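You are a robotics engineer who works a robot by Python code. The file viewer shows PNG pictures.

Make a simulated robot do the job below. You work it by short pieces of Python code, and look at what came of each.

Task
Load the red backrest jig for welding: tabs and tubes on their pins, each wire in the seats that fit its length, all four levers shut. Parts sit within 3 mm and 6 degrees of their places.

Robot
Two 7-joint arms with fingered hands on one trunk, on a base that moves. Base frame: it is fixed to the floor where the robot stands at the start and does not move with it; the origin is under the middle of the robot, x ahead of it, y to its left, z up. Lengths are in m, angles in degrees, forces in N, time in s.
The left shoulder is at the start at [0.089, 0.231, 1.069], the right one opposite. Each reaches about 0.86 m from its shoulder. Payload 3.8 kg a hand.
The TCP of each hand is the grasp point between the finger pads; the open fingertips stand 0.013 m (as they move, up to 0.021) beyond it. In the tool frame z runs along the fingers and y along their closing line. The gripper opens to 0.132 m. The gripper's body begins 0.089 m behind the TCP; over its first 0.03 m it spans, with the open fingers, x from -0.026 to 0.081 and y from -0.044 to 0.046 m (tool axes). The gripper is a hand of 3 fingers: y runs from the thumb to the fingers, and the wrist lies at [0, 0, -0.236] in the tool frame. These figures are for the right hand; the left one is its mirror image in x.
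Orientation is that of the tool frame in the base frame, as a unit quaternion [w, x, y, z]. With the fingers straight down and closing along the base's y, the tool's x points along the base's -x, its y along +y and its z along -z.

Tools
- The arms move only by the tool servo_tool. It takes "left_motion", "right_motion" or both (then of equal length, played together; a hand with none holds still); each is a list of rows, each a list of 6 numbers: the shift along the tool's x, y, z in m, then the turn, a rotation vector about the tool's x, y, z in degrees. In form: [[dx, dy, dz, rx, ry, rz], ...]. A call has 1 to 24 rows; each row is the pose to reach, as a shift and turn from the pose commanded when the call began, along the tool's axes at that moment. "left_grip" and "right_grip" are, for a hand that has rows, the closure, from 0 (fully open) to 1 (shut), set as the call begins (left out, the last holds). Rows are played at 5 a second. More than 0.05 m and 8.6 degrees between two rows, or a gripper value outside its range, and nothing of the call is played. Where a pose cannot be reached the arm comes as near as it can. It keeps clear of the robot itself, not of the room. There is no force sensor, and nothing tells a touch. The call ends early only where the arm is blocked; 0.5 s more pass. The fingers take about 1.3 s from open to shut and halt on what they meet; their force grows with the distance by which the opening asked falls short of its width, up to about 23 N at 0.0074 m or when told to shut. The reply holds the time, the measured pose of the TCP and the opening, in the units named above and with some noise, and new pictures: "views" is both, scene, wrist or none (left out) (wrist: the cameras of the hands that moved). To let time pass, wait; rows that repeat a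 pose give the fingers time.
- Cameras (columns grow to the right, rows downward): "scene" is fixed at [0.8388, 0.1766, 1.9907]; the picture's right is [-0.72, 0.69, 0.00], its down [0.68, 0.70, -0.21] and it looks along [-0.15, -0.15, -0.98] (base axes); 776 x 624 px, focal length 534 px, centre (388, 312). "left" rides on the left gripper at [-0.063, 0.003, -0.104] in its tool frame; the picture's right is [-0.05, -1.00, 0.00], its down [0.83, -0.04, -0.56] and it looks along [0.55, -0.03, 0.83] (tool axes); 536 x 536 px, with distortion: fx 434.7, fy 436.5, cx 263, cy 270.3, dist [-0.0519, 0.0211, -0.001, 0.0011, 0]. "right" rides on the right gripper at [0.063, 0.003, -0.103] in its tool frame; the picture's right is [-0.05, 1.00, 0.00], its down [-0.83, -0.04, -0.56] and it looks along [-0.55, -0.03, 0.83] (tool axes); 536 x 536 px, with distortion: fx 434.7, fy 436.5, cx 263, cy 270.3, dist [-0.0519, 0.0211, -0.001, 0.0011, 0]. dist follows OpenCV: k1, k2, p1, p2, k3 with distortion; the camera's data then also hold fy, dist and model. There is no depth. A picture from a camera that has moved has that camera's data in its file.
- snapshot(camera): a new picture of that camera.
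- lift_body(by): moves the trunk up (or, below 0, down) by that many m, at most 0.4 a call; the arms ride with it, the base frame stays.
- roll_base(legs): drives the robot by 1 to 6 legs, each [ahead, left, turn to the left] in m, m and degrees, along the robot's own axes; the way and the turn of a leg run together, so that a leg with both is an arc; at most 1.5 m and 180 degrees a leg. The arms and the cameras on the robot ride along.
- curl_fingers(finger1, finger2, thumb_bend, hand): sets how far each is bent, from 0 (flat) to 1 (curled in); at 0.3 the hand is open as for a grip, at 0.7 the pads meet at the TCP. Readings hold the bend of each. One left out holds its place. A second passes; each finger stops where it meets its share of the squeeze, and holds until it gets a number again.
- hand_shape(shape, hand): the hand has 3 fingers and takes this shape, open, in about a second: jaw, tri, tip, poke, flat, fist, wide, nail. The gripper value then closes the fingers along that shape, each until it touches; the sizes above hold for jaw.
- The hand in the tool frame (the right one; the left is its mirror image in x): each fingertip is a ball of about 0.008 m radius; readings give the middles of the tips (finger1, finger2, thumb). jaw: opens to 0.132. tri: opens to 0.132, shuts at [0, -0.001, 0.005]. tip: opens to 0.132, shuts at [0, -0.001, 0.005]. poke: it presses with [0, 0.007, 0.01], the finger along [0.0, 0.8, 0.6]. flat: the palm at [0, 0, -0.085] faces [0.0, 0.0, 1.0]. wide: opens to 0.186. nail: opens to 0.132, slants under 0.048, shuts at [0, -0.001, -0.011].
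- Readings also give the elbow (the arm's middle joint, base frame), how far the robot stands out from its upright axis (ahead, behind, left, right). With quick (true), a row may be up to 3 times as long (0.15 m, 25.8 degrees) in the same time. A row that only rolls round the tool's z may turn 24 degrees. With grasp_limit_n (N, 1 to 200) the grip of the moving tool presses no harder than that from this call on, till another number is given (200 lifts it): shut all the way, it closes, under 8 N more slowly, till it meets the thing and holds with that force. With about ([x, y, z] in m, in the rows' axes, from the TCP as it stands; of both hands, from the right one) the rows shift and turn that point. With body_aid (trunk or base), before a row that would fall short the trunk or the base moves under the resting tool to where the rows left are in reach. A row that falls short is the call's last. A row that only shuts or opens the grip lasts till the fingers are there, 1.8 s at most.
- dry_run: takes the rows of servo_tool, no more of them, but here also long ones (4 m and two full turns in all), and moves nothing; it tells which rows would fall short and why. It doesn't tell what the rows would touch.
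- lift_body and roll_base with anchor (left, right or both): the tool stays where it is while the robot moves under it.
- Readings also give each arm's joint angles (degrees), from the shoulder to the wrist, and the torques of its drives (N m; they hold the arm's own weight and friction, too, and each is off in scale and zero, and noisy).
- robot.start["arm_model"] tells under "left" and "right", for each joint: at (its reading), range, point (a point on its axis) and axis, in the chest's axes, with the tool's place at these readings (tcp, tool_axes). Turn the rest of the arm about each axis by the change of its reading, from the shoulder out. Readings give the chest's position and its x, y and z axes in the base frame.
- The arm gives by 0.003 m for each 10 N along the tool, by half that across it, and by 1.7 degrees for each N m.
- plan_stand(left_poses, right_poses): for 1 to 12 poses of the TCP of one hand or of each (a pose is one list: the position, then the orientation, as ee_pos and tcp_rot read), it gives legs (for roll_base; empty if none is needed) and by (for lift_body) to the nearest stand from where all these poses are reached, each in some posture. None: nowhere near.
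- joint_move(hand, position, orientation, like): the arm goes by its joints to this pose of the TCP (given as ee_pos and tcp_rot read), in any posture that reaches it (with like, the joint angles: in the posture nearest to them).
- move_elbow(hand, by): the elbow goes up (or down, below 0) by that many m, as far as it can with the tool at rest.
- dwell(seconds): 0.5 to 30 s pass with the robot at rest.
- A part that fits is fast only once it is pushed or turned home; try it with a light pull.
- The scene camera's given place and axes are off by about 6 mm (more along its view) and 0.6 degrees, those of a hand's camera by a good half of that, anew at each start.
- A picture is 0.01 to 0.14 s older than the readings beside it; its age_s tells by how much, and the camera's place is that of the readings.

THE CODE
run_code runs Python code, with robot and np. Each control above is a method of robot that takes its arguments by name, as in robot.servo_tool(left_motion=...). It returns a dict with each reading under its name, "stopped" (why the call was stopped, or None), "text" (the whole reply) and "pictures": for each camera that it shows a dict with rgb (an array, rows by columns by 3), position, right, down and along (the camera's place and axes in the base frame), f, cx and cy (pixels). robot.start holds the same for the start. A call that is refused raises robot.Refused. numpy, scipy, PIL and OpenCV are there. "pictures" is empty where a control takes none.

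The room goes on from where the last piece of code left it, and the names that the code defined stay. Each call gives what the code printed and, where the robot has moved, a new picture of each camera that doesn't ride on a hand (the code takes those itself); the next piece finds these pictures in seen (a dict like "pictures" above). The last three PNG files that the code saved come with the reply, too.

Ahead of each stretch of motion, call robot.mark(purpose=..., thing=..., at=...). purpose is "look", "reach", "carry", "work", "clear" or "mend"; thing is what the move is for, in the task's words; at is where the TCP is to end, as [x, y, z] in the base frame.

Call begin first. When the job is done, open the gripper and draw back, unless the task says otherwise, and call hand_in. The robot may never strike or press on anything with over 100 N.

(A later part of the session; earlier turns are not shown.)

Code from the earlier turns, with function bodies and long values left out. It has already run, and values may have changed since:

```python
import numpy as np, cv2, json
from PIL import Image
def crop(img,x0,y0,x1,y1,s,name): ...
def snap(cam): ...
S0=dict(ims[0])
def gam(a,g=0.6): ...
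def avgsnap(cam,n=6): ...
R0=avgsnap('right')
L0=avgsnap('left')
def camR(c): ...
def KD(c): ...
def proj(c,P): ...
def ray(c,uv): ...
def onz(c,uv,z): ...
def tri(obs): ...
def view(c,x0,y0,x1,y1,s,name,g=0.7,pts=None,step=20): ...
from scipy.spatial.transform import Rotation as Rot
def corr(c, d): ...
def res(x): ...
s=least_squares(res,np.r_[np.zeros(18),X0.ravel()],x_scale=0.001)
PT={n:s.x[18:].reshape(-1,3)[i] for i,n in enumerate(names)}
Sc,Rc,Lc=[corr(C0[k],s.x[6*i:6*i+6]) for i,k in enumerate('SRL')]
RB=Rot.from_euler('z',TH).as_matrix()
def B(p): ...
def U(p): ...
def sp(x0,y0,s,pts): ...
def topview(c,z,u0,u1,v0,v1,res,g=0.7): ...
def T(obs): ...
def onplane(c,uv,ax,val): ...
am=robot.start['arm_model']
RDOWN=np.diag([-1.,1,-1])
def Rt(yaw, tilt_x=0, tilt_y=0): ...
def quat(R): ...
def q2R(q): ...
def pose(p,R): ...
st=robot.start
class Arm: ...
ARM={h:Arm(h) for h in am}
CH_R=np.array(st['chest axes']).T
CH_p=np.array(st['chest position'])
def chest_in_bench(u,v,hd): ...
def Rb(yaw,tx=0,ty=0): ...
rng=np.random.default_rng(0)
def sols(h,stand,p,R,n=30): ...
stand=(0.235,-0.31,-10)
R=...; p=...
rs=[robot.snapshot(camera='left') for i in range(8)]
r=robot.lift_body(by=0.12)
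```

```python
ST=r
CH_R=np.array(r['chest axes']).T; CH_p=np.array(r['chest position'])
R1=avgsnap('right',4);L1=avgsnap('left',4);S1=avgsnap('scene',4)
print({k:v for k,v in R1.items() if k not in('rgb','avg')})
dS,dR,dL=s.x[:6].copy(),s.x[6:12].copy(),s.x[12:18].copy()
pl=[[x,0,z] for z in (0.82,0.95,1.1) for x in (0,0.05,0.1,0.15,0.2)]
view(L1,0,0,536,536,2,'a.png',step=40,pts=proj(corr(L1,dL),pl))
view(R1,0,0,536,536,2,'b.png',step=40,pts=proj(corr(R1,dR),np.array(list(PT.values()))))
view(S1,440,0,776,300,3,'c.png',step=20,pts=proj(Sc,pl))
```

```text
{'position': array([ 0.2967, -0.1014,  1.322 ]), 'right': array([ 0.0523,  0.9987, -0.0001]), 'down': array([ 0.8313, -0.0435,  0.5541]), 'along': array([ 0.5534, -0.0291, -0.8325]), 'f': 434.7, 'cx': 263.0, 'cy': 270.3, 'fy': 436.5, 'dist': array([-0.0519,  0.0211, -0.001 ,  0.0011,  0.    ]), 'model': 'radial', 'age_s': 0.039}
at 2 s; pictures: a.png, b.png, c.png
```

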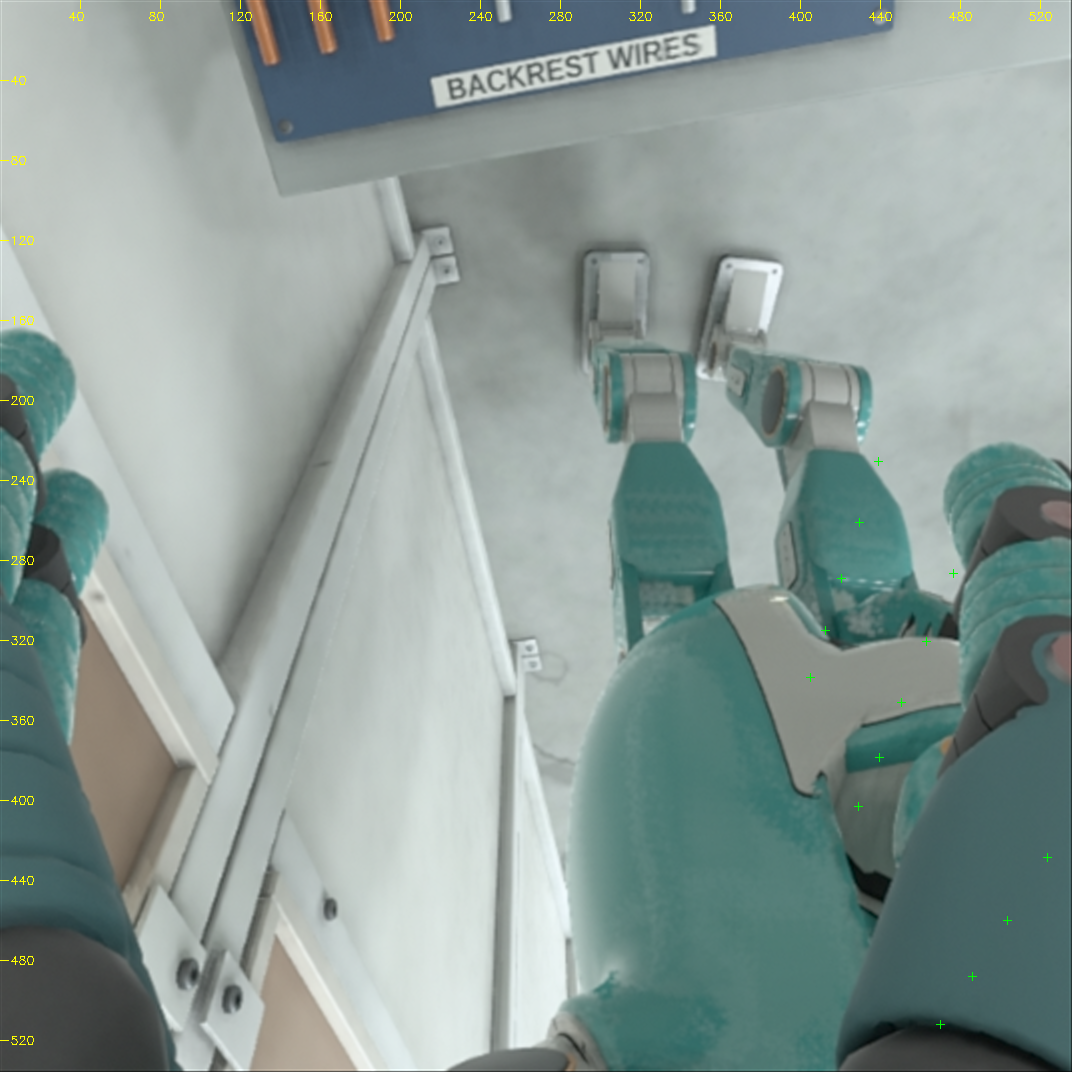

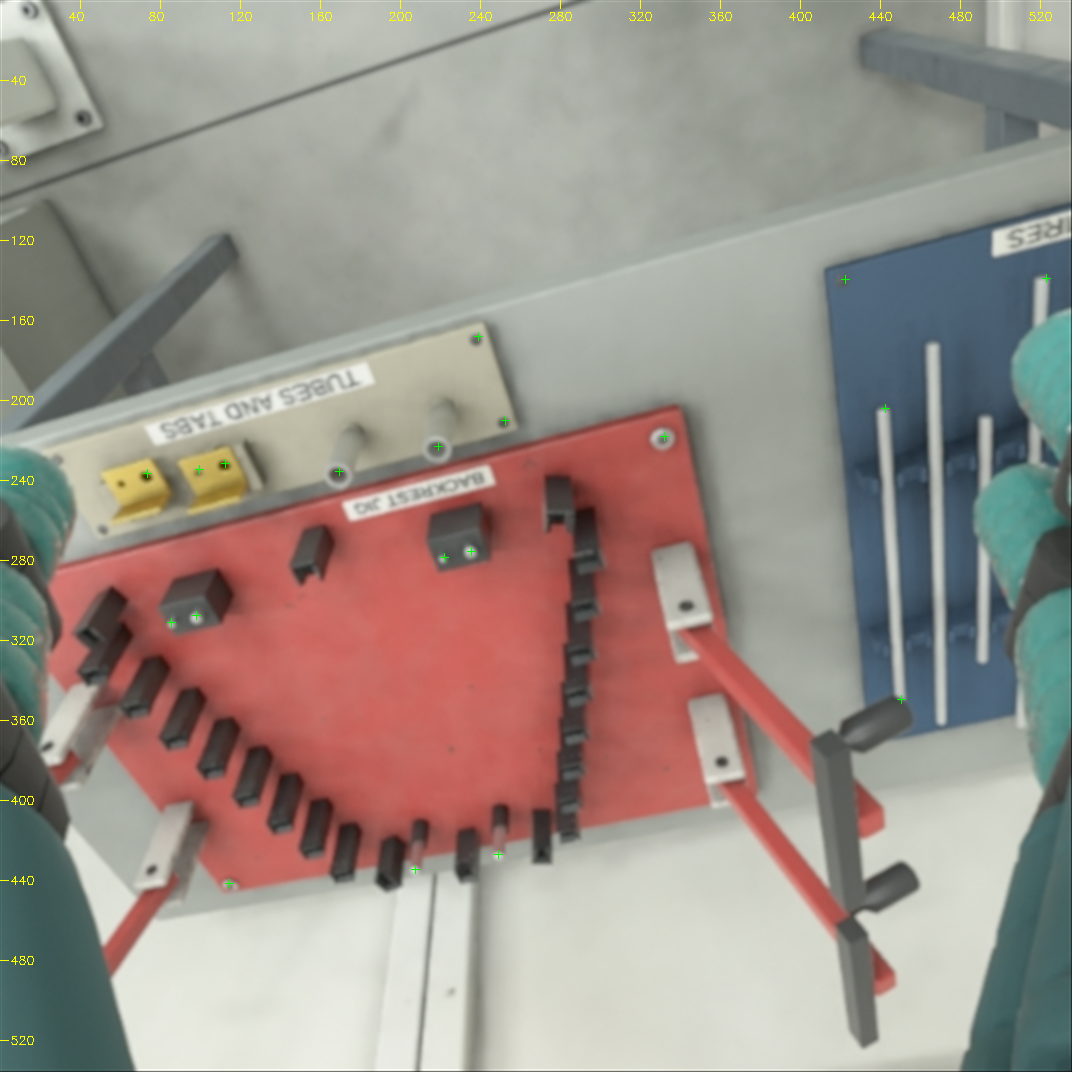

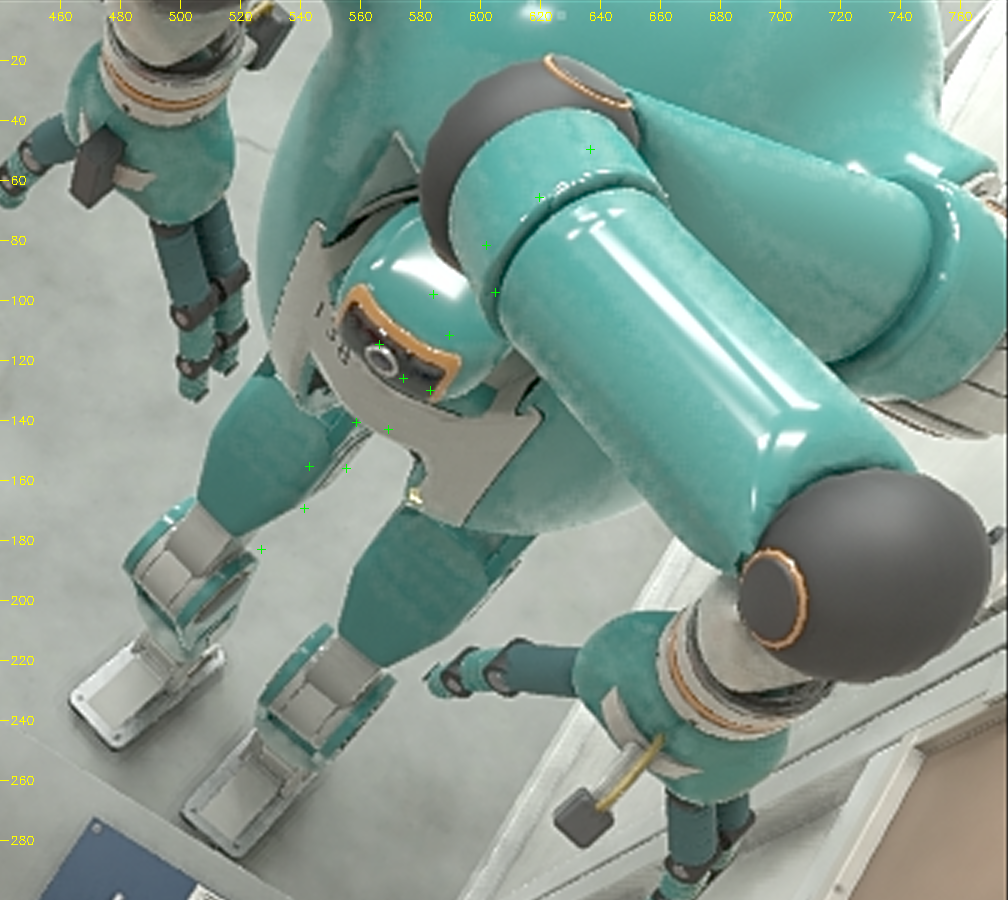

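```python
L1c=corr(L1,dL);R1c=corr(R1,dR)
print('light',tri([(Sc,(578.3,165.3)),(L1c,(389,299))]))
print('corner',tri([(Sc,(621,137)),(L1c,(404,397))]))
print('corner2',tri([(Sc,(595,175)),(L1c,(357,299))]))
print('knee',tri([(Sc,(540,238)),(L1c,(326,185))]))
print('wall bolt',T([(Sc,(771,178)),(L1c,(165,454))]))
print('wall frame',T([(Sc,(746,243)),(L1c,(90,382))]),T([(Sc,(742,235)),(L1c,(107,390))]))
print('post foot',U(onz(L1c,[(207,130),(215,147),(255,347),(205,128)],0.05)))
print('bench corner',U(onz(L1c,[(140,97)],0.818)))
# levers
print('knob near',T([(Sc,(425.3,311.7)),(R1c,(451,355))]),'tip',T([(Sc,(412,293.5)),(R1c,(435,412))]))
print('knob far',T([(Sc,(383,376))  ,(R1c,(454,437.5))]),'tip',T([(Sc,(366.5,361.5)),(R1c,(441,492))]))
print('hinge L near',T([(Rc,(360.3,374.9)),(R1c,(343.3,302.8))]),'far',T([(Rc,(378.3,455.1)),(R1c,(360.6,380.8))]))
for u,uv in [(0.612,(23.5,373)),(0.758,(75.5,435))]: print('hinge R',onplane(R1c,uv,0,u))
for u,uv in [(0.612,(343.3,302.8)),(0.758,(360.6,380.8))]: print('hinge L',onplane(R1c,uv,0,u))
```

```text
light (array([0.1015, 0.0567, 0.8524]), [array([-0.8,  0.5]), array([-0.4,  1.2])])
corner (array([0.1254, 0.0938, 1.0492]), [array([-1.5,  0.4]), array([-1.7,  2. ])])
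corner2 (array([0.0827, 0.0976, 0.8345]), [array([-1.8,  0.9]), array([-1.1,  2.7])])
knee (array([0.0888, 0.094 , 0.4191]), [array([-0.2,  0.4]), array([0.2, 0.6])])
wall bolt (array([0.0132, 0.3661, 0.9978]), [array([0.3, 0.3]), array([0.6, 0.1])])
wall frame (array([0.2125, 0.3663, 1.0519]), [array([0.4, 4.8]), array([6.9, 5.6])]) (array([0.2004, 0.3535, 1.0517]), [array([0.8, 4. ]), array([6.3, 4.1])])
post foot [[ 0.1766  0.3763  0.05  ]
 [ 0.1226  0.3644  0.05  ]
 [-0.7094  0.3909  0.05  ]
 [ 0.1833  0.3807  0.05  ]]
bench corner [0.43   0.3063 0.818 ]
knob near (array([ 0.6304, -0.0647,  0.995 ]), [array([-0.1, -0. ]), array([ 0.2, -0.1])]) tip (array([ 0.6302, -0.1001,  1.0585]), [array([-0.7, -0.3]), array([ 1.4, -0.5])])
knob far (array([ 0.7761, -0.0644,  0.9944]), [array([-0.4, -0.1]), array([ 0.6, -0.2])]) tip (array([ 0.7762, -0.0996,  1.0572]), [array([-0.8, -0.4]), array([ 1.4, -0.4])])
hinge L near (array([ 0.6165, -0.1592,  0.8918]), [array([-0.4,  0.1]), array([ 0.4, -0.1])]) far (array([ 0.7611, -0.1588,  0.8927]), [array([-0.5,  0.1]), array([ 0.4, -0.1])])
hinge R [ 0.612  -0.6084  0.9019]
hinge R [ 0.758  -0.6101  0.9001]
hinge L [ 0.612  -0.1597  0.8973]
hinge L [ 0.758  -0.1595  0.8954]
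at 2 s; pictures: none, as the robot has not moved
```

```python
def leg_to(u,v,hd,cur):
    x,y,h=cur; g=B((u,v,0))[:2]-[x,y]; c,s_=np.cos(np.radians(h)),np.sin(np.radians(h))
    d=np.array([c*g[0]+s_*g[1],-s_*g[0]+c*g[1]]); t=np.radians(hd+12.5-h)
    V=np.array([[np.sin(t),-(1-np.cos(t))],[1-np.cos(t),np.sin(t)]])/t if abs(t)>1e-4 else np.eye(2)
    a=np.linalg.solve(V,d); return [float(a[0]),float(a[1]),float(np.degrees(t))]
stand1=(0.155,-0.21,20)
def follow(h,stand,poses,q,null=0.0):
    cp,cR=chest_in_bench(*stand);a=ARM[h];out=[]
    for p,R in poses:
        q,e=a.ik(cR.T@(np.array(p)-cp),cR.T@R,q,null=null)
        out.append((np.degrees(q),cR@a.fk(q)[2][3]+cp,e))
    return out
from scipy.spatial.transform import Slerp
def lin(keys,n=8):
    out=[]
    for (p0,R0_),(p1,R1_) in zip(keys[:-1],keys[1:]):
        sl=Slerp([0,1],Rot.from_matrix([R0_,R1_]))
        for t in np.linspace(0,1,n+1)[1:]: out.append((np.array(p0)*(1-t)+np.array(p1)*t,sl(t).as_matrix()))
    return out
keys=[((0.524,-0.186,1.218),Rb(20)),((0.478,-0.479,0.92),Rb(-90)),((0.478,-0.479,0.855),Rb(-90)),((0.57,-0.48,0.89),Rb(-90)),((0.485,-0.427,0.855),Rb(-90)),((0.57,-0.29,0.89),Rb(-90)),((0.476,-0.335,0.87),Rb(-90)),((0.476,-0.335,0.93),Rb(-90)),((0.842,-0.42,0.93),Rb(-90)),((0.842,-0.42,0.88),Rb(-90)),((0.476,-0.275,0.87),Rb(-90)),((0.842,-0.35,0.88),Rb(-90))]
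o=follow('right',stand1,lin(keys),np.radians(ST['right_joint angles']))
for x in o[7::8]: print(x[0].round(0),x[1].round(2),round(x[2],4))
leg=leg_to(*stand1,ST['robot x, y, heading']);print(leg)
```

```text
[-66. 100.  61. 144.  88. -69.  69.] [ 0.35 -0.73  1.26] 0.0008
[-66. 109.  45. 141.  75. -56.  76.] [ 0.39 -0.71  1.26] 0.0
[-61. 114.  50. 125.  93. -60.  60.] [ 0.42 -0.69  1.28] 0.0
[-66. 123.  47. 140.  75. -53.  89.] [ 0.45 -0.66  1.28] 0.0
[-66. 147.  64. 118.  98. -57.  86.] [ 0.52 -0.54  1.29] 0.0016
[-66. 141.  58. 139.  81. -54. 105.] [ 0.51 -0.57  1.29] 0.0
[-57. 135.  63. 142.  94. -61.  99.] [ 0.49 -0.6   1.31] 0.0002
[-66. 147.  52.  67. 128. -61.  26.] [ 0.52 -0.54  1.28] 0.0496
[-66. 147.  46.  72. 129. -52.  27.] [ 0.52 -0.55  1.28] 0.0664
[-66. 147.  63. 136.  85. -53. 107.] [ 0.52 -0.54  1.29] 0.0214
[-66. 147.  52.  78. 122. -51.  37.] [ 0.52 -0.54  1.28] 0.0898
[0.14291738615792085, -0.226633630533351, 32.6]
at 2 s; pictures: none, as the robot has not moved
```

```python
def family(h,stand,p,R,n=40,cond=lambda q:True):
    o=[x for x in sols(h,stand,p,R,n) if cond(x[0])]
    return sorted(o,key=lambda x:x[1][2])
for p,R in [((0.478,-0.479,0.855),Rb(-90)),((0.478,-0.479,0.95),Rb(-90)),((0.57,-0.29,0.89),Rb(-90)),((0.476,-0.335,0.93),Rb(-90)),((0.842,-0.35,0.93),Rb(-90))]:
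    print(p)
    for q,el in family('right',stand1,p,R,60,lambda q:q[5]<0)[::2]: print('  ',q.round(0),el.round(2))
```

```text
(0.478, -0.479, 0.855)
   [-17.  85.   7. 144.  73. -81.  69.] [ 0.35 -0.74  1.15]
   [-66. 109.  45. 141.  75. -56.  76.] [ 0.39 -0.71  1.26]
   [-66. 109.  45. 141.  75. -56.  76.] [ 0.39 -0.71  1.26]
   [-28. 146.  -9. 143.  69. -18.  96.] [ 0.46 -0.56  1.38]
(0.478, -0.479, 0.95)
(0.57, -0.29, 0.89)
   [  48.   56.  -34.  126.   73. -108.   86.] [ 0.52 -0.57  1.04]
   [  52.   60.  -40.  126.   75. -103.   88.] [ 0.53 -0.58  1.07]
   [ 61.  66. -52. 126.  79. -93.  90.] [ 0.54 -0.59  1.11]
   [ 129.   62. -137.  126.   98.  -41.   91.] [ 0.55 -0.49  1.35]
   [ 135.   55. -146.  126.  104.  -33.   89.] [ 0.54 -0.46  1.37]
(0.476, -0.335, 0.93)
   [-66. 133.  72. 141.  92. -65.  99.] [ 0.49 -0.61  1.29]
   [-36. 143.  40. 143. 100. -47.  97.] [ 0.47 -0.56  1.36]
   [-31. 147.  33. 143. 103. -42.  95.] [ 0.47 -0.54  1.38]
   [-31. 147.  33. 143. 103. -42.  95.] [ 0.47 -0.54  1.38]
(0.842, -0.35, 0.93)
   [  80.   10.   57.   56.  -41. -111.  -12.] [ 0.56 -0.31  1.08]
   [  69.   43.  -19.   55.   49. -109.   29.] [ 0.58 -0.47  1.09]
   [  74.   51.  -40.   56.   69. -100.   34.] [ 0.58 -0.49  1.13]
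   [ 99.   6.  99.  56. -81. -92. -22.] [ 0.56 -0.27  1.16]
   [ 83.  57. -65.  56.  88. -90.  36.] [ 0.58 -0.5   1.17]
   [ 87.  58. -73.  56.  93. -86.  36.] [ 0.58 -0.5   1.18]
   [ 104.   57. -112.   56.  121.  -71.   32.] [ 0.58 -0.48  1.25]
   [ 111.   54. -130.   56.  135.  -66.   27.] [ 0.58 -0.46  1.27]
   [ 116.   49. -147.   56.  152.  -61.   20.] [ 0.58 -0.43  1.29]
at 2 s; pictures: none, as the robot has not moved
```

```python
def rows_from(p0,R0_,poses):
    out=[]
    for p,R in poses:
        out.append([float(x) for x in np.r_[R0_.T@(np.array(p)-p0),Rot.from_matrix(R0_.T@R).as_rotvec(degrees=True)]])
    return out
def virt(stand,poses,cur):
    # bench poses seen from 'stand' -> base poses for the robot where it is now
    Rz=Rot.from_euler('z',stand[2],degrees=True).as_matrix();Rc_=Rot.from_euler('z',cur[2],degrees=True).as_matrix()
    return [(Rc_@Rz.T@(np.array(p)-[stand[0],stand[1],0])+[cur[0],cur[1],0],Rc_@Rz.T@R) for p,R in poses]
Y=Rb(-90)
seq=[((0.55,-0.40,1.0),Rb(-60)),((0.478,-0.479,0.89),Y),((0.478,-0.479,0.855),Y),((0.57,-0.48,0.89),Y),((0.485,-0.427,0.885),Y),((0.485,-0.427,0.855),Y),((0.57,-0.29,0.89),Y),((0.476,-0.335,0.91),Y),((0.476,-0.335,0.868),Y),((0.476,-0.335,0.91),Y),((0.842,-0.42,0.92),Y),((0.842,-0.42,0.88),Y),((0.476,-0.275,0.91),Y),((0.476,-0.275,0.868),Y),((0.842,-0.35,0.92),Y),((0.842,-0.35,0.88),Y)]
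for stand in [(0.168,-0.194,10),(0.155,-0.194,10)]:
    v=virt(stand,seq,ST['robot x, y, heading'])
    print(robot.dry_run(right_motion=rows_from(np.array(ST['right_ee_pos']),q2R(ST['right_tcp_rot']),v))['text'])
stand=(0.162,-0.194,10)
for p,R in [seq[i] for i in (1,2,4,7,15)]:
    print(p)
    for q,el in family('right',stand,p,R,60,lambda q:q[5]<0 and q[1]<105)[::2][:6]: print('  ',q.round(0),el.round(2))
```

```text
every row is in reach
right fingertips at the last pose, as now bent (base frame): [[0.708, -0.268, 0.878], [0.704, -0.292, 0.878], [0.56, -0.254, 0.879]]
every row is in reach
right fingertips at the last pose, as now bent (base frame): [[0.721, -0.27, 0.878], [0.717, -0.294, 0.878], [0.572, -0.256, 0.879]]
(0.478, -0.479, 0.89)
   [  10.   60.    5.  141.   72. -115.   59.] [ 0.31 -0.7   1.01]
   [  10.   64.    3.  141.   74. -111.   60.] [ 0.31 -0.71  1.03]
   [106. -23. 119. 143. -76. -88. -91.] [ 0.46 -0.18  1.14]
   [ 17.  94. -18. 141.  83. -79.  66.] [ 0.33 -0.73  1.19]
   [ 118.  102. -132.  143.   80.  -60.   69.] [ 0.36 -0.71  1.28]
   [ 127.  101. -142.  142.   80.  -57.   70.] [ 0.36 -0.7   1.29]
(0.478, -0.479, 0.855)
   [   7.   54.    3.  139.   63. -115.   53.] [ 0.29 -0.68  0.98]
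   [   7.   67.   -4.  139.   69. -102.   59.] [ 0.3  -0.72  1.04]
   [ 16.  88. -22. 140.  75. -80.  66.] [ 0.33 -0.73  1.15]
   [ 122.   -6.  147.  140.  -72.  -60. -100.] [ 0.49 -0.22  1.25]
(0.485, -0.427, 0.885)
   [  22.   59.  -11.  141.   71. -114.   70.] [ 0.36 -0.68  1.01]
   [  25.   68.  -17.  141.   75. -105.   73.] [ 0.37 -0.7   1.05]
   [128. -23. 143. 142. -77. -70. -83.] [ 0.42 -0.16  1.23]
   [131. -19. 147. 142. -77. -65. -84.] [ 0.43 -0.16  1.25]
   [131. -19. 147. 142. -77. -65. -85.] [ 0.43 -0.16  1.25]
   [ 130.   82. -146.  142.   79.  -47.   85.] [ 0.44 -0.64  1.33]
(0.476, -0.335, 0.91)
   [  47.   53.  -32.  142.   77. -115.   92.] [ 0.46 -0.61  1.03]
   [  52.   59.  -39.  142.   79. -107.   94.] [ 0.47 -0.62  1.07]
   [ 142.   54. -147.  142.   90.  -31.  102.] [ 0.48 -0.49  1.4 ]
(0.842, -0.35, 0.88)
   [  79.   14.   28.   34.  -10. -101.    4.] [ 0.55 -0.37  1.09]
   [ 85.   7.  60.  34. -43. -97.  -5.] [ 0.54 -0.34  1.1 ]
   [ 89.   5.  76.  35. -59. -93.  -9.] [ 0.54 -0.33  1.12]
   [ 90.   5.  78.  35. -60. -93.  -9.] [ 0.54 -0.33  1.12]
   [ 83.  35. -51.  34.  70. -90.  24.] [ 0.56 -0.44  1.13]
   [ 85.  36. -59.  34.  77. -88.  24.] [ 0.56 -0.45  1.14]
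at 2 s; pictures: scene
```

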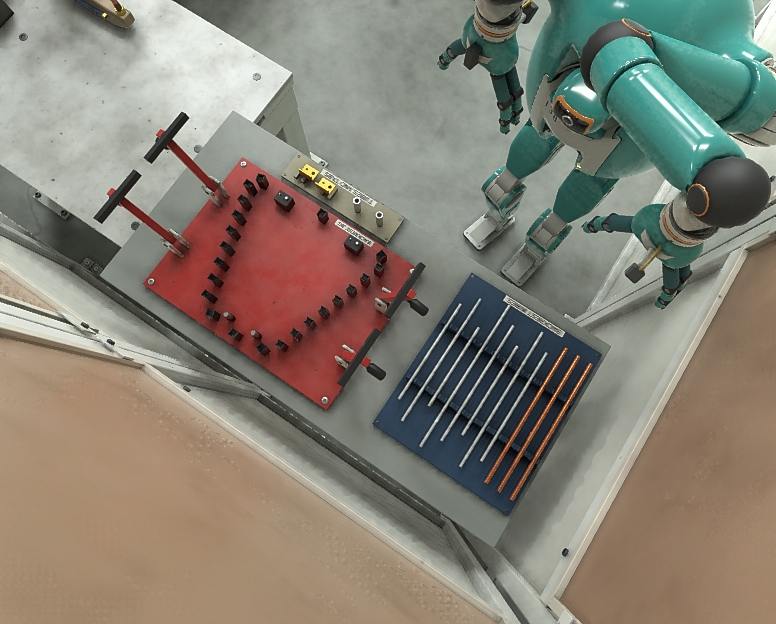

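```python
stand1=(0.158,-0.194,10)
leg=leg_to(*stand1,ST['robot x, y, heading']);print(leg)
r=robot.roll_base(legs=[leg]);ST=r
print(r['text'])
x,y,h=r['robot x, y, heading'];print(U((x,y,0)),h-12.5, U(r['right_ee_pos']),U(r['left_ee_pos']))
R2=avgsnap('right',4);L2=avgsnap('left',4)
view(R2,0,0,536,536,2,'a.png',step=40,pts=proj(corr(R2,dR),np.array(list(PT.values()))))
view(L2,0,0,536,536,2,'b.png',step=40,pts=proj(corr(L2,dL),np.array(list(PT.values()))))
```

```text
[0.16364291367202333, -0.1956513243256551, 22.600000000000005]
clock: 4.8
left_ee_pos: [0.4791, 0.2264, 1.2371]
left_tcp_rot: [0.0, -0.2, 0.98, 0.001]
left_opening: 0.1321
left_shape: jaw
left_bend: [0.3, 0.3, 0.3]
left_fingertips: [[-0.0124, 0.0739, 0.0052], [0.0117, 0.0739, 0.005], [-0.0006, -0.0746, 0.0039]]
left_joint angles: [140.0, -13.3, 97.1, 94.9, -117.0, -115.2, 30.2]
left_joint torques: [9.23, 6.86, -7.97, -2.63, -0.07, 0.05, -0.06]
left_elbow: [0.4194, -0.0314, 1.3326]
right_ee_pos: [0.57, -0.1173, 1.2188]
right_tcp_rot: [0.0, -0.198, 0.98, 0.0]
right_opening: 0.132
right_shape: jaw
right_bend: [0.3, 0.3, 0.3]
right_fingertips: [[0.0127, 0.0735, 0.0046], [-0.0116, 0.0745, 0.0046], [0.0003, -0.0751, 0.0037]]
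right_joint angles: [113.3, 53.7, -50.3, 102.6, 118.9, -115.1, -5.3]
right_joint torques: [14.16, 3.61, 6.8, -3.03, -0.01, -0.06, -0.11]
right_elbow: [0.6227, -0.3749, 1.3141]
trunk travel left (down, up): [-0.469, 0.013]
robot x, y, heading: [0.2012, -0.157, 23.1]
stands out: [0.495, 0.28, 0.332, 0.434]
chest position: [0.1964, -0.1648, 1.1731]
chest axes: [[0.9051, 0.3837, -0.1832], [-0.3903, 0.9207, 0.0003], [0.1688, 0.0713, 0.9831]]
[ 0.1624 -0.1968  0.    ] 10.600000000000001 [ 0.5311 -0.2379  1.2188] [0.5167 0.1173 1.2371]
at 5 s; pictures: scene, a.png, b.png
```

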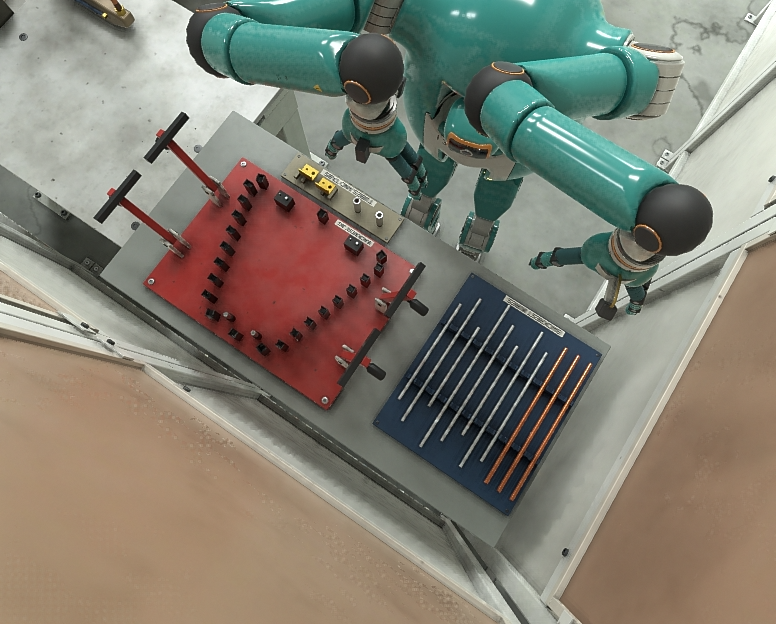

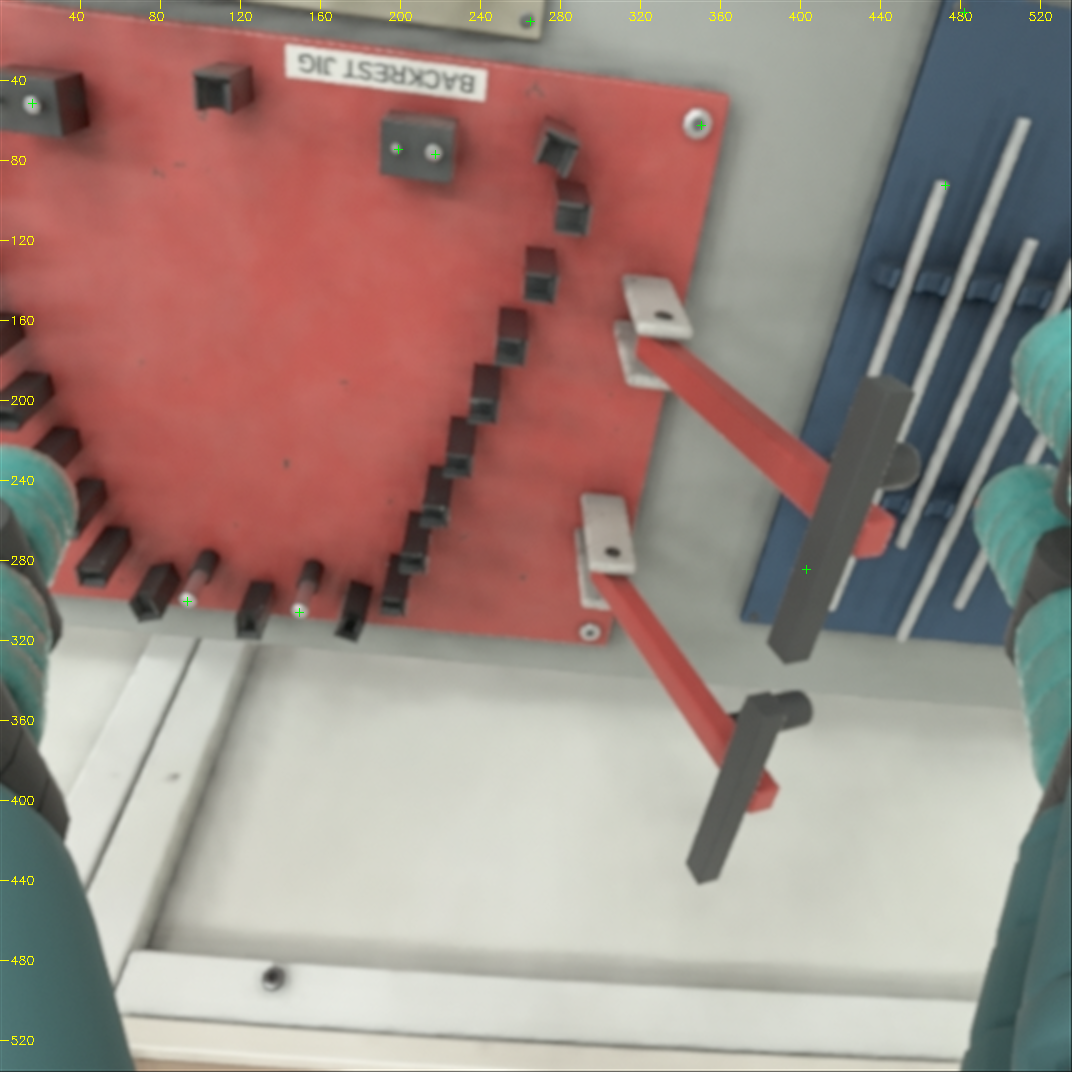

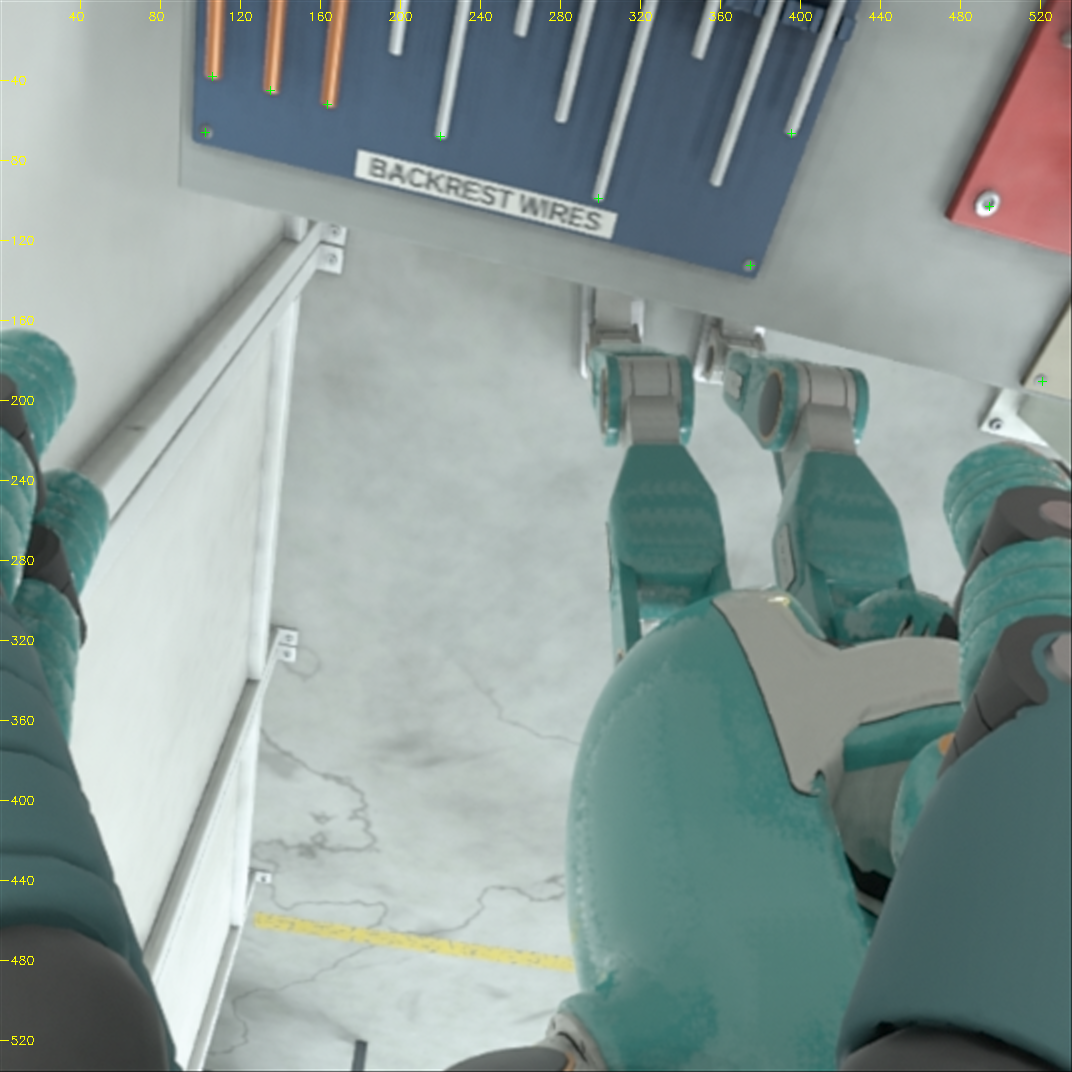

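```python
from scipy.interpolate import BSpline
LOG=[]
def cur(h): return U(ST[h+'_ee_pos']),RB.T@q2R(ST[h+'_tcp_rot'])
def ypr(R):
    # yaw and tilts (deg) of a bench-frame tool orientation
    e=Rot.from_matrix(R@RDOWN.T).as_euler('xyz',degrees=True); return e
def status(h):
    p,R=cur(h); print(h,'t',ST['clock'],'tcp',p,'rpy',ypr(R).round(2),'open',ST[h+'_opening'],'elbow',U(ST[h+'_elbow']).round(3),'q',ST[h+'_joint angles'],'stopped',ST['stopped'],'trunk',ST['trunk travel left (down, up)'][1])
def path(p0,R0_,ctrl,R1_,vmax=0.045,wmax=8.0,acc=0.016,rot=(0.0,1.0),nmax=24,vend=0.006):
    # clamped B-spline through control points; the turn runs over the share 'rot' of the way
    C=np.array([p0]+[np.array(c,float) for c in ctrl]); k=min(2,len(C)-1)
    kn=np.r_[np.zeros(k),np.linspace(0,1,len(C)-k+1),np.ones(k)]
    P=BSpline(kn,C,k)(np.linspace(0,1,600)); s_=np.r_[0,np.cumsum(np.linalg.norm(np.diff(P,axis=0),axis=1))]; L=max(s_[-1],1e-9)
    f=np.clip((s_/L-rot[0])/(rot[1]-rot[0]),0,1) if L>1e-6 else np.linspace(0,1,600)
    f=0.5*f+0.5*f*f*(3-2*f)
    rv=Rot.from_matrix(R0_.T@R1_).as_rotvec(); ang=np.degrees(np.linalg.norm(rv))
    ds=np.diff(s_); sm=(s_[1:]+s_[:-1])/2
    v=np.minimum(vmax,np.minimum(np.sqrt(vend**2+2*acc*sm),np.sqrt(vend**2+2*acc*0.6*(L-sm))))
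    dt=np.maximum(ds/v,np.diff(f)*ang/wmax); t=np.r_[0,np.cumsum(dt+1e-9)]
    n=max(1,int(np.ceil(t[-1]-1e-3))); tt=np.linspace(0,t[-1],n+1)[1:]
    return [(np.array([np.interp(x,t,P[:,i]) for i in range(3)]),R0_@Rot.from_rotvec(rv*np.interp(x,t,f)).as_matrix()) for x in tt]
def play(h,poses,grip=None,dry=False,**kw):
    global ST
    p0,R0_=cur(h); rows=rows_from(p0,R0_,poses)
    if dry: return robot.dry_run(**{h+'_motion':rows})['text']
    a={h+'_motion':rows}
    if grip is not None: a[h+'_grip']=float(grip)
    ST=robot.servo_tool(**a,**kw); LOG.append((h,poses[-1],ST)); status(h)
    if ST['stopped']: print(ST['text'])
    return ST
def go(h,ctrl,R1_,grip=None,dry=False,kw={},**pk):
    p0,R0_=cur(h); ps=path(p0,R0_,ctrl,R1_,**pk)
    if dry: print(len(ps),'rows')
    return play(h,ps,grip,dry,**kw)
def G(op): return 1-op/0.132
print(go('right',[(0.575,-0.33,1.15),(0.55,-0.42,0.99)],Rb(-70),dry=True))
robot.mark(purpose='reach',thing='tab',at=[float(x) for x in B((0.478,-0.479,0.855))])
go('right',[(0.575,-0.33,1.15),(0.55,-0.42,0.99)],Rb(-70),grip=G(0.04))
print(ST['right_fingertips'])
R3=avgsnap('right',4)
view(R3,0,0,536,536,2,'a.png',step=40,pts=proj(corr(R3,dR),np.array(list(PT.values()))))
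```

```text
13 rows
every row is in reach
right fingertips at the last pose, as now bent (base frame): [[0.685, -0.241, 0.986], [0.698, -0.261, 0.986], [0.566, -0.331, 0.987]]
right t 7.8 tcp [ 0.5509 -0.4186  0.9902] rpy [  0.     0.   -69.89] open 0.04 elbow [ 0.423 -0.683  1.264] q [93.1, 92.1, -76.5, 131.0, 101.6, -81.7, 49.4] stopped None trunk 0.013
[[0.0106, 0.0278, 0.0054], [-0.0121, 0.0281, 0.0051], [-0.0006, -0.0289, 0.004]]
at 8 s; pictures: scene, a.png
```

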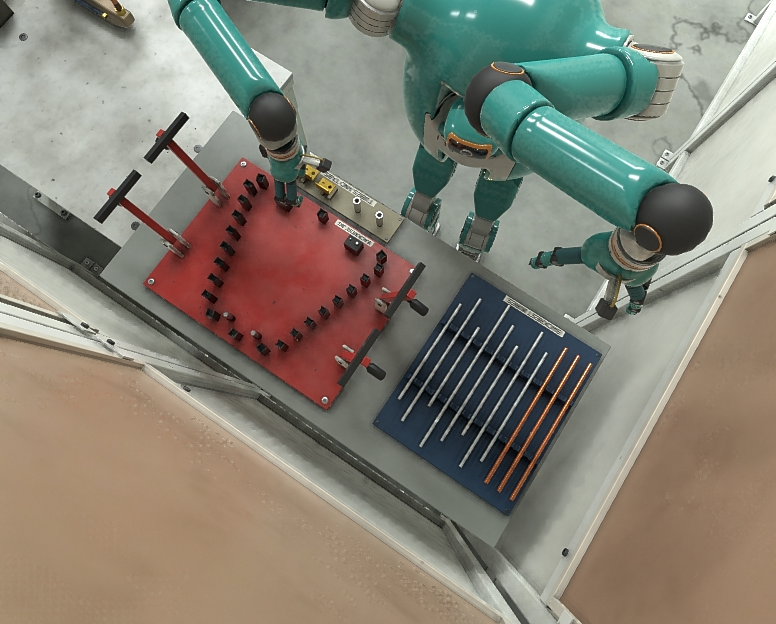

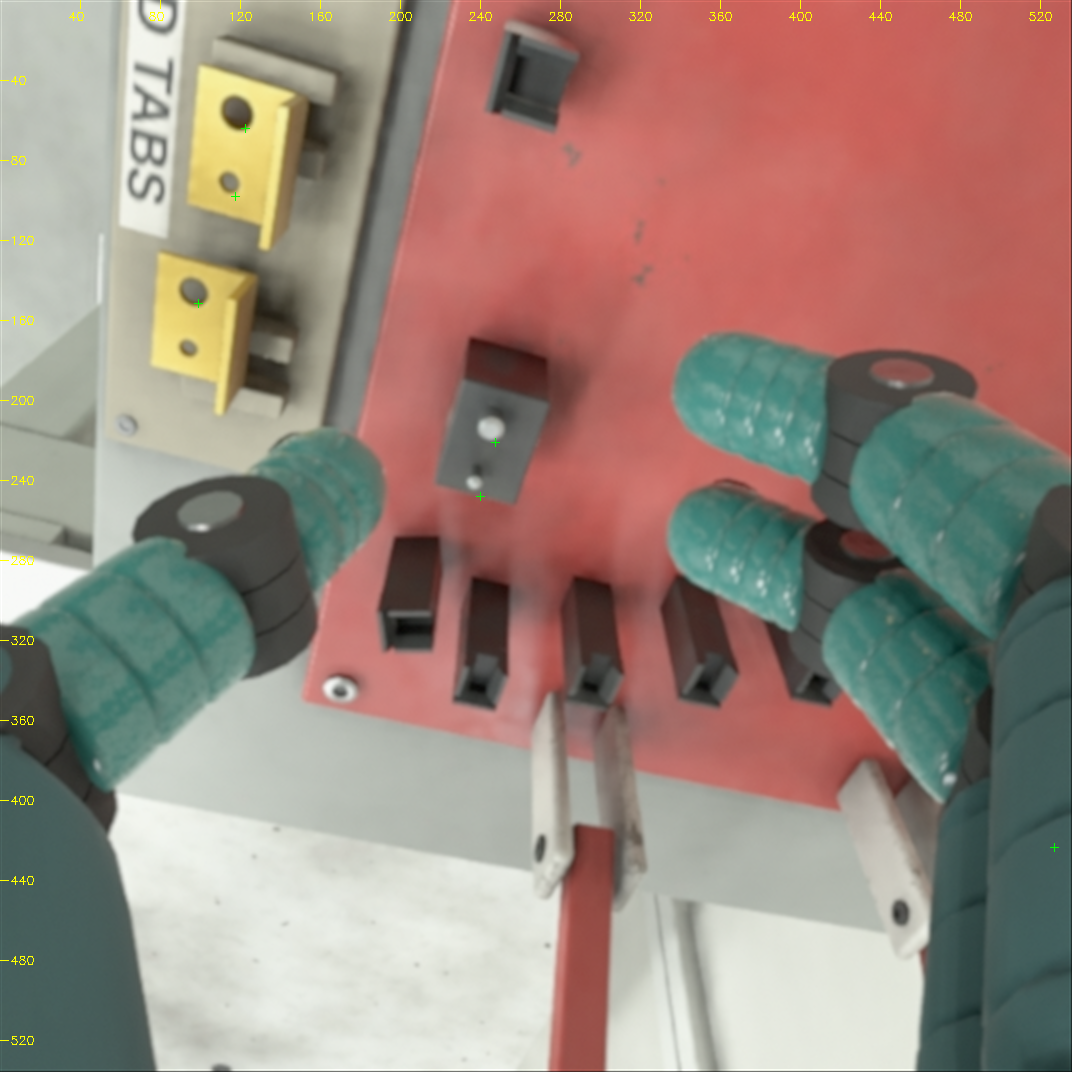

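```python
view(R3,50,0,190,225,5,'a.png',step=10)
view(R3,150,0,380,370,3.5,'b.png',step=20)
def tool_plane(cam_nom,uv,xval,d):
    # intersect with plane x=xval of the tool frame of picture
    c=corr(cam_nom,d); p,R=cam_nom['tcp']; o=R.T@(U(c['position'])-p); dd=U(ray(c,uv))@R
    return np.squeeze(o+dd*((xval-o[0])/dd[:,0])[:,None])
R3['tcp']=cur('right')
print('knuckles',tool_plane(R3,(451,186),0.020,dR),tool_plane(R3,(105,255),0.009,dR),tool_plane(R3,(432,272),-0.003,dR))
p,R=cur('right');tips=B(p+np.array(ST['right_fingertips'])@R.T)
view(R3,100,150,460,330,3,'c.png',step=20,pts=proj(corr(R3,dR),tips))
```

```text
knuckles [ 0.02    0.0402 -0.009 ] [ 0.009  -0.0396 -0.0137] [-0.003   0.0395 -0.0092]
at 8 s; pictures: a.png, b.png, c.png
```

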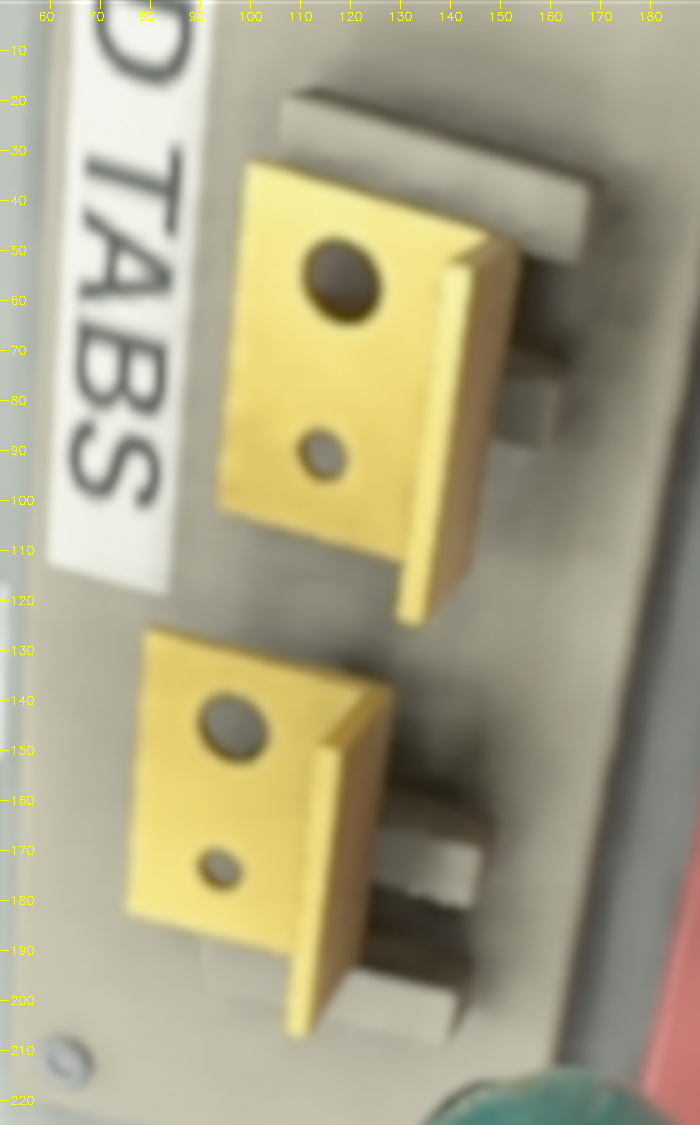

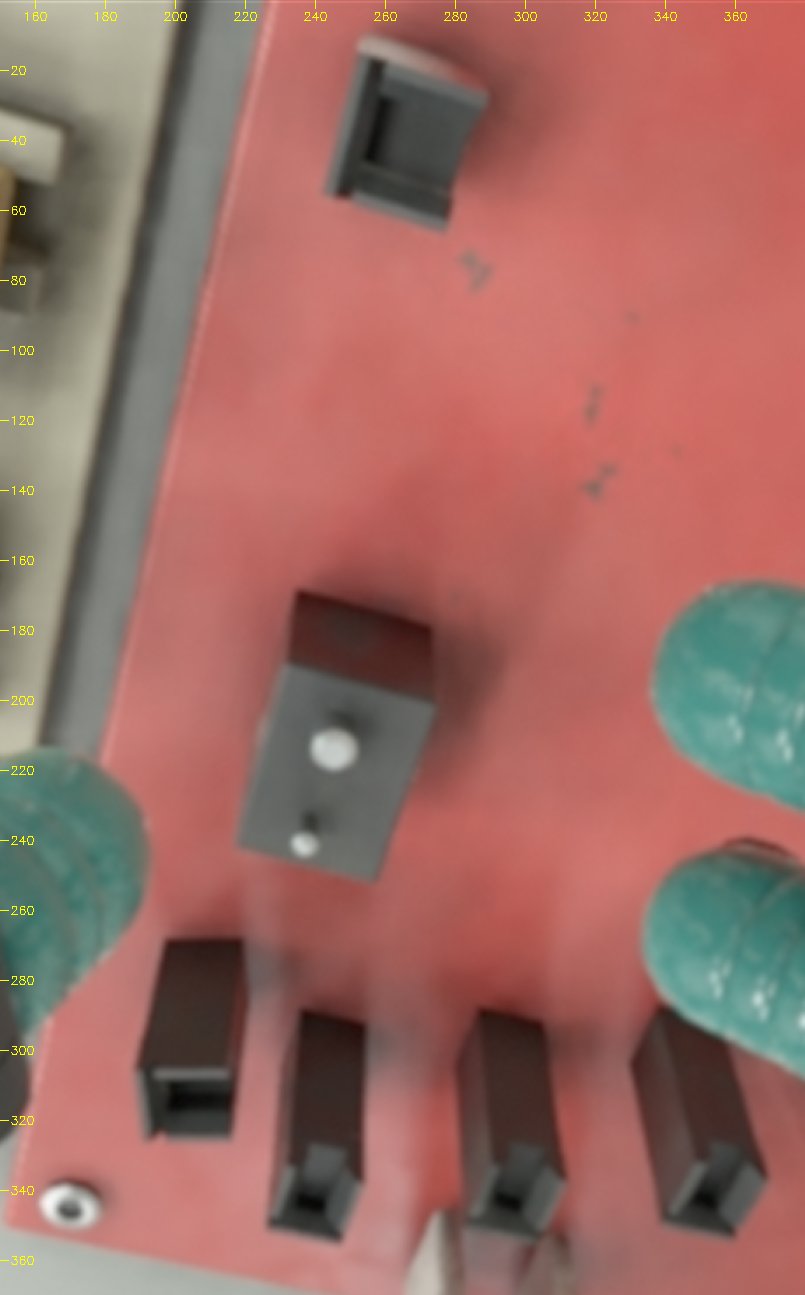

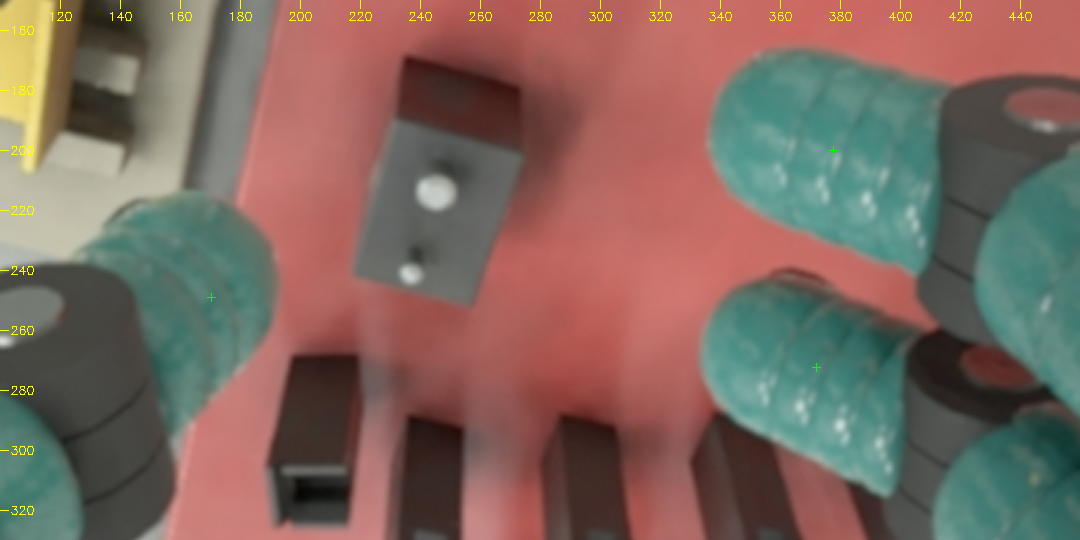

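```python
from scipy.ndimage import map_coordinates, gaussian_filter
from scipy.optimize import minimize
IM={'S0':S0,'R0':R0,'L0':L0,'R1':R1,'L1':L1,'R2':R2,'L2':L2,'R3':R3}
D={'S':dS.copy(),'R':dR.copy(),'L':dL.copy()}; DI={}
def cam(n): 
    c=corr(IM[n],D[n[0]]); return corr(c,DI[n]) if n in DI else c
def pb(c,P): return proj(c,B(P))
F={n:U(PT[n]) for n in PT if n[0] not in 'wc'}
F.update(jig_nr=np.array([.5302,-.6213,.8316]),jig_fl=np.array([.8745,-.1497,.8316]),tray_nr=U(onz(Sc,(298.5,156),.8246)),tray_fr=U(onz(Sc,(284.3,174.2),.8246)),
  rack_fr=U(onz(Sc,(377,421.2),.8239)),rack_fl=U(onz(Sc,(506.6,510.4),.8239)),tabB_sm=U(onz(Sc,(306.5,168.7),.8403)),
  sp1=U(onz(Sc,(273.7,302.2),.829)),sp2=U(onz(Sc,(173.3,281.2),.829)),sp3=U(onz(Sc,(315,369.5),.829)),sp4=U(onz(Sc,(312.3,221.8),.829)))
def kind(n):
    if n.startswith('jig'): return 'sym',0.0075
    if n.startswith(('tray','rack')): return 'sym',0.0048
    if n.startswith('tube'): return 'sym',0.007
    if n.startswith('tab'): return 'dark',0.0055 if 'big' in n else 0.0040
    if n.startswith('blk'): return 'bright',0.0048 if 'big' in n else 0.0035
    if n.startswith('pin'): return 'bright',0.0055
    if n.startswith('sp'): return 'dark',0.0035
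def gray(c):
    if 'gr' not in c: c['gr']=c['avg'].mean(2)
    return c['gr']
def refine(c0,uv,rad,mode,search):
    g=gray(c0); uv=np.array(uv,float)
    def disk(r,st):
        a=np.arange(-r,r+1e-6,st);X,Y=np.meshgrid(a,a);m=X**2+Y**2<=r*r;return X[m],Y[m]
    X,Y=disk(rad,rad/8); rr=np.hypot(X,Y)/rad
    if mode=='sym':
        def cost(p):
            a=map_coordinates(g,[p[1]+Y,p[0]+X],order=1,mode='nearest');b=map_coordinates(g,[p[1]-Y,p[0]-X],order=1,mode='nearest')
            return ((a-b)**2).mean()/(a.var()+4)
    else:
        w=np.exp(-(rr/0.55)**2);w=w-w.mean();sg=-1 if mode=='bright' else 1
        def cost(p): return sg*(map_coordinates(g,[p[1]+Y,p[0]+X],order=1,mode='nearest')*w).sum()/len(w)
    gx,gy=disk(search,max(0.4,search/8)); cs=[cost(uv+[a,b]) for a,b in zip(gx,gy)];i=np.argmin(cs)
    p=minimize(cost,uv+[gx[i],gy[i]],method='Nelder-Mead',options=dict(xatol=0.02,fatol=1e-6,initial_simplex=uv+[gx[i],gy[i]]+np.array([[0,0],[.4,0],[0,.4]]))).x
    if mode!='sym':
        X,Y=disk(rad*1.1,rad/14)
        for _ in range(3):
            a=map_coordinates(g,[p[1]+Y,p[0]+X],order=1,mode='nearest')*(1 if mode=='bright' else -1)
            hi=np.percentile(a,92);lo=np.percentile(a,25);wv=np.clip((a-lo)/(hi-lo+1e-9),0.35,0.7)-0.35
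            p=p+[(wv*X).sum()/wv.sum(),(wv*Y).sum()/wv.sum()]
    return p
OBS={}
def find(ns,only=None,smm=0.003,name='a.png',skip=()):
    tiles=[]
    for n in ns:
        c=cam(n);H,W=c['rgb'].shape[:2]
        for k,P in F.items():
            if (only and k not in only) or (n,k) in skip: continue
            z=(B(P)-c['position'])@c['along']
            if z<0.03: continue
            uv=pb(c,P)[0];mode,rm=kind(k);rad=max(rm*c['f']/z,2.0)
            if not(rad<uv[0]<W-rad and rad<uv[1]<H-rad): continue
            col=c['avg'][int(uv[1]),int(uv[0])]
            if col[1]>col[0]*1.25 and not k.startswith('rack'): continue
            p=refine(IM[n],uv,rad,mode,max(1.5,smm*c['f']/z));OBS[n,k]=p
            hw=rad*2.2;s_=110/(2*hw);M=np.array([[s_,0,55-p[0]*s_],[0,s_,55-p[1]*s_]])
            t=cv2.warpAffine(gam(c['avg'],0.8),M,(110,110),flags=cv2.INTER_CUBIC)
            cv2.drawMarker(t,(55,55),(0,255,0),cv2.MARKER_CROSS,7,1);cv2.circle(t,tuple(int(x) for x in (uv-p)*s_+55),2,(0,0,255),-1)
            cv2.putText(t,n+' '+k,(1,10),0,0.38,(0,0,0),3);cv2.putText(t,n+' '+k,(1,10),0,0.38,(255,255,0),1);tiles.append(t)
    if not tiles: return
    nc=12
    while len(tiles)%nc: tiles.append(np.zeros((110,110,3),np.uint8))
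    Image.fromarray(np.vstack([np.hstack(tiles[i:i+nc]) for i in range(0,len(tiles),nc)])).save(name)
find(list(IM),smm=0.004)
```

```text
at 8 s; pictures: a.png
```

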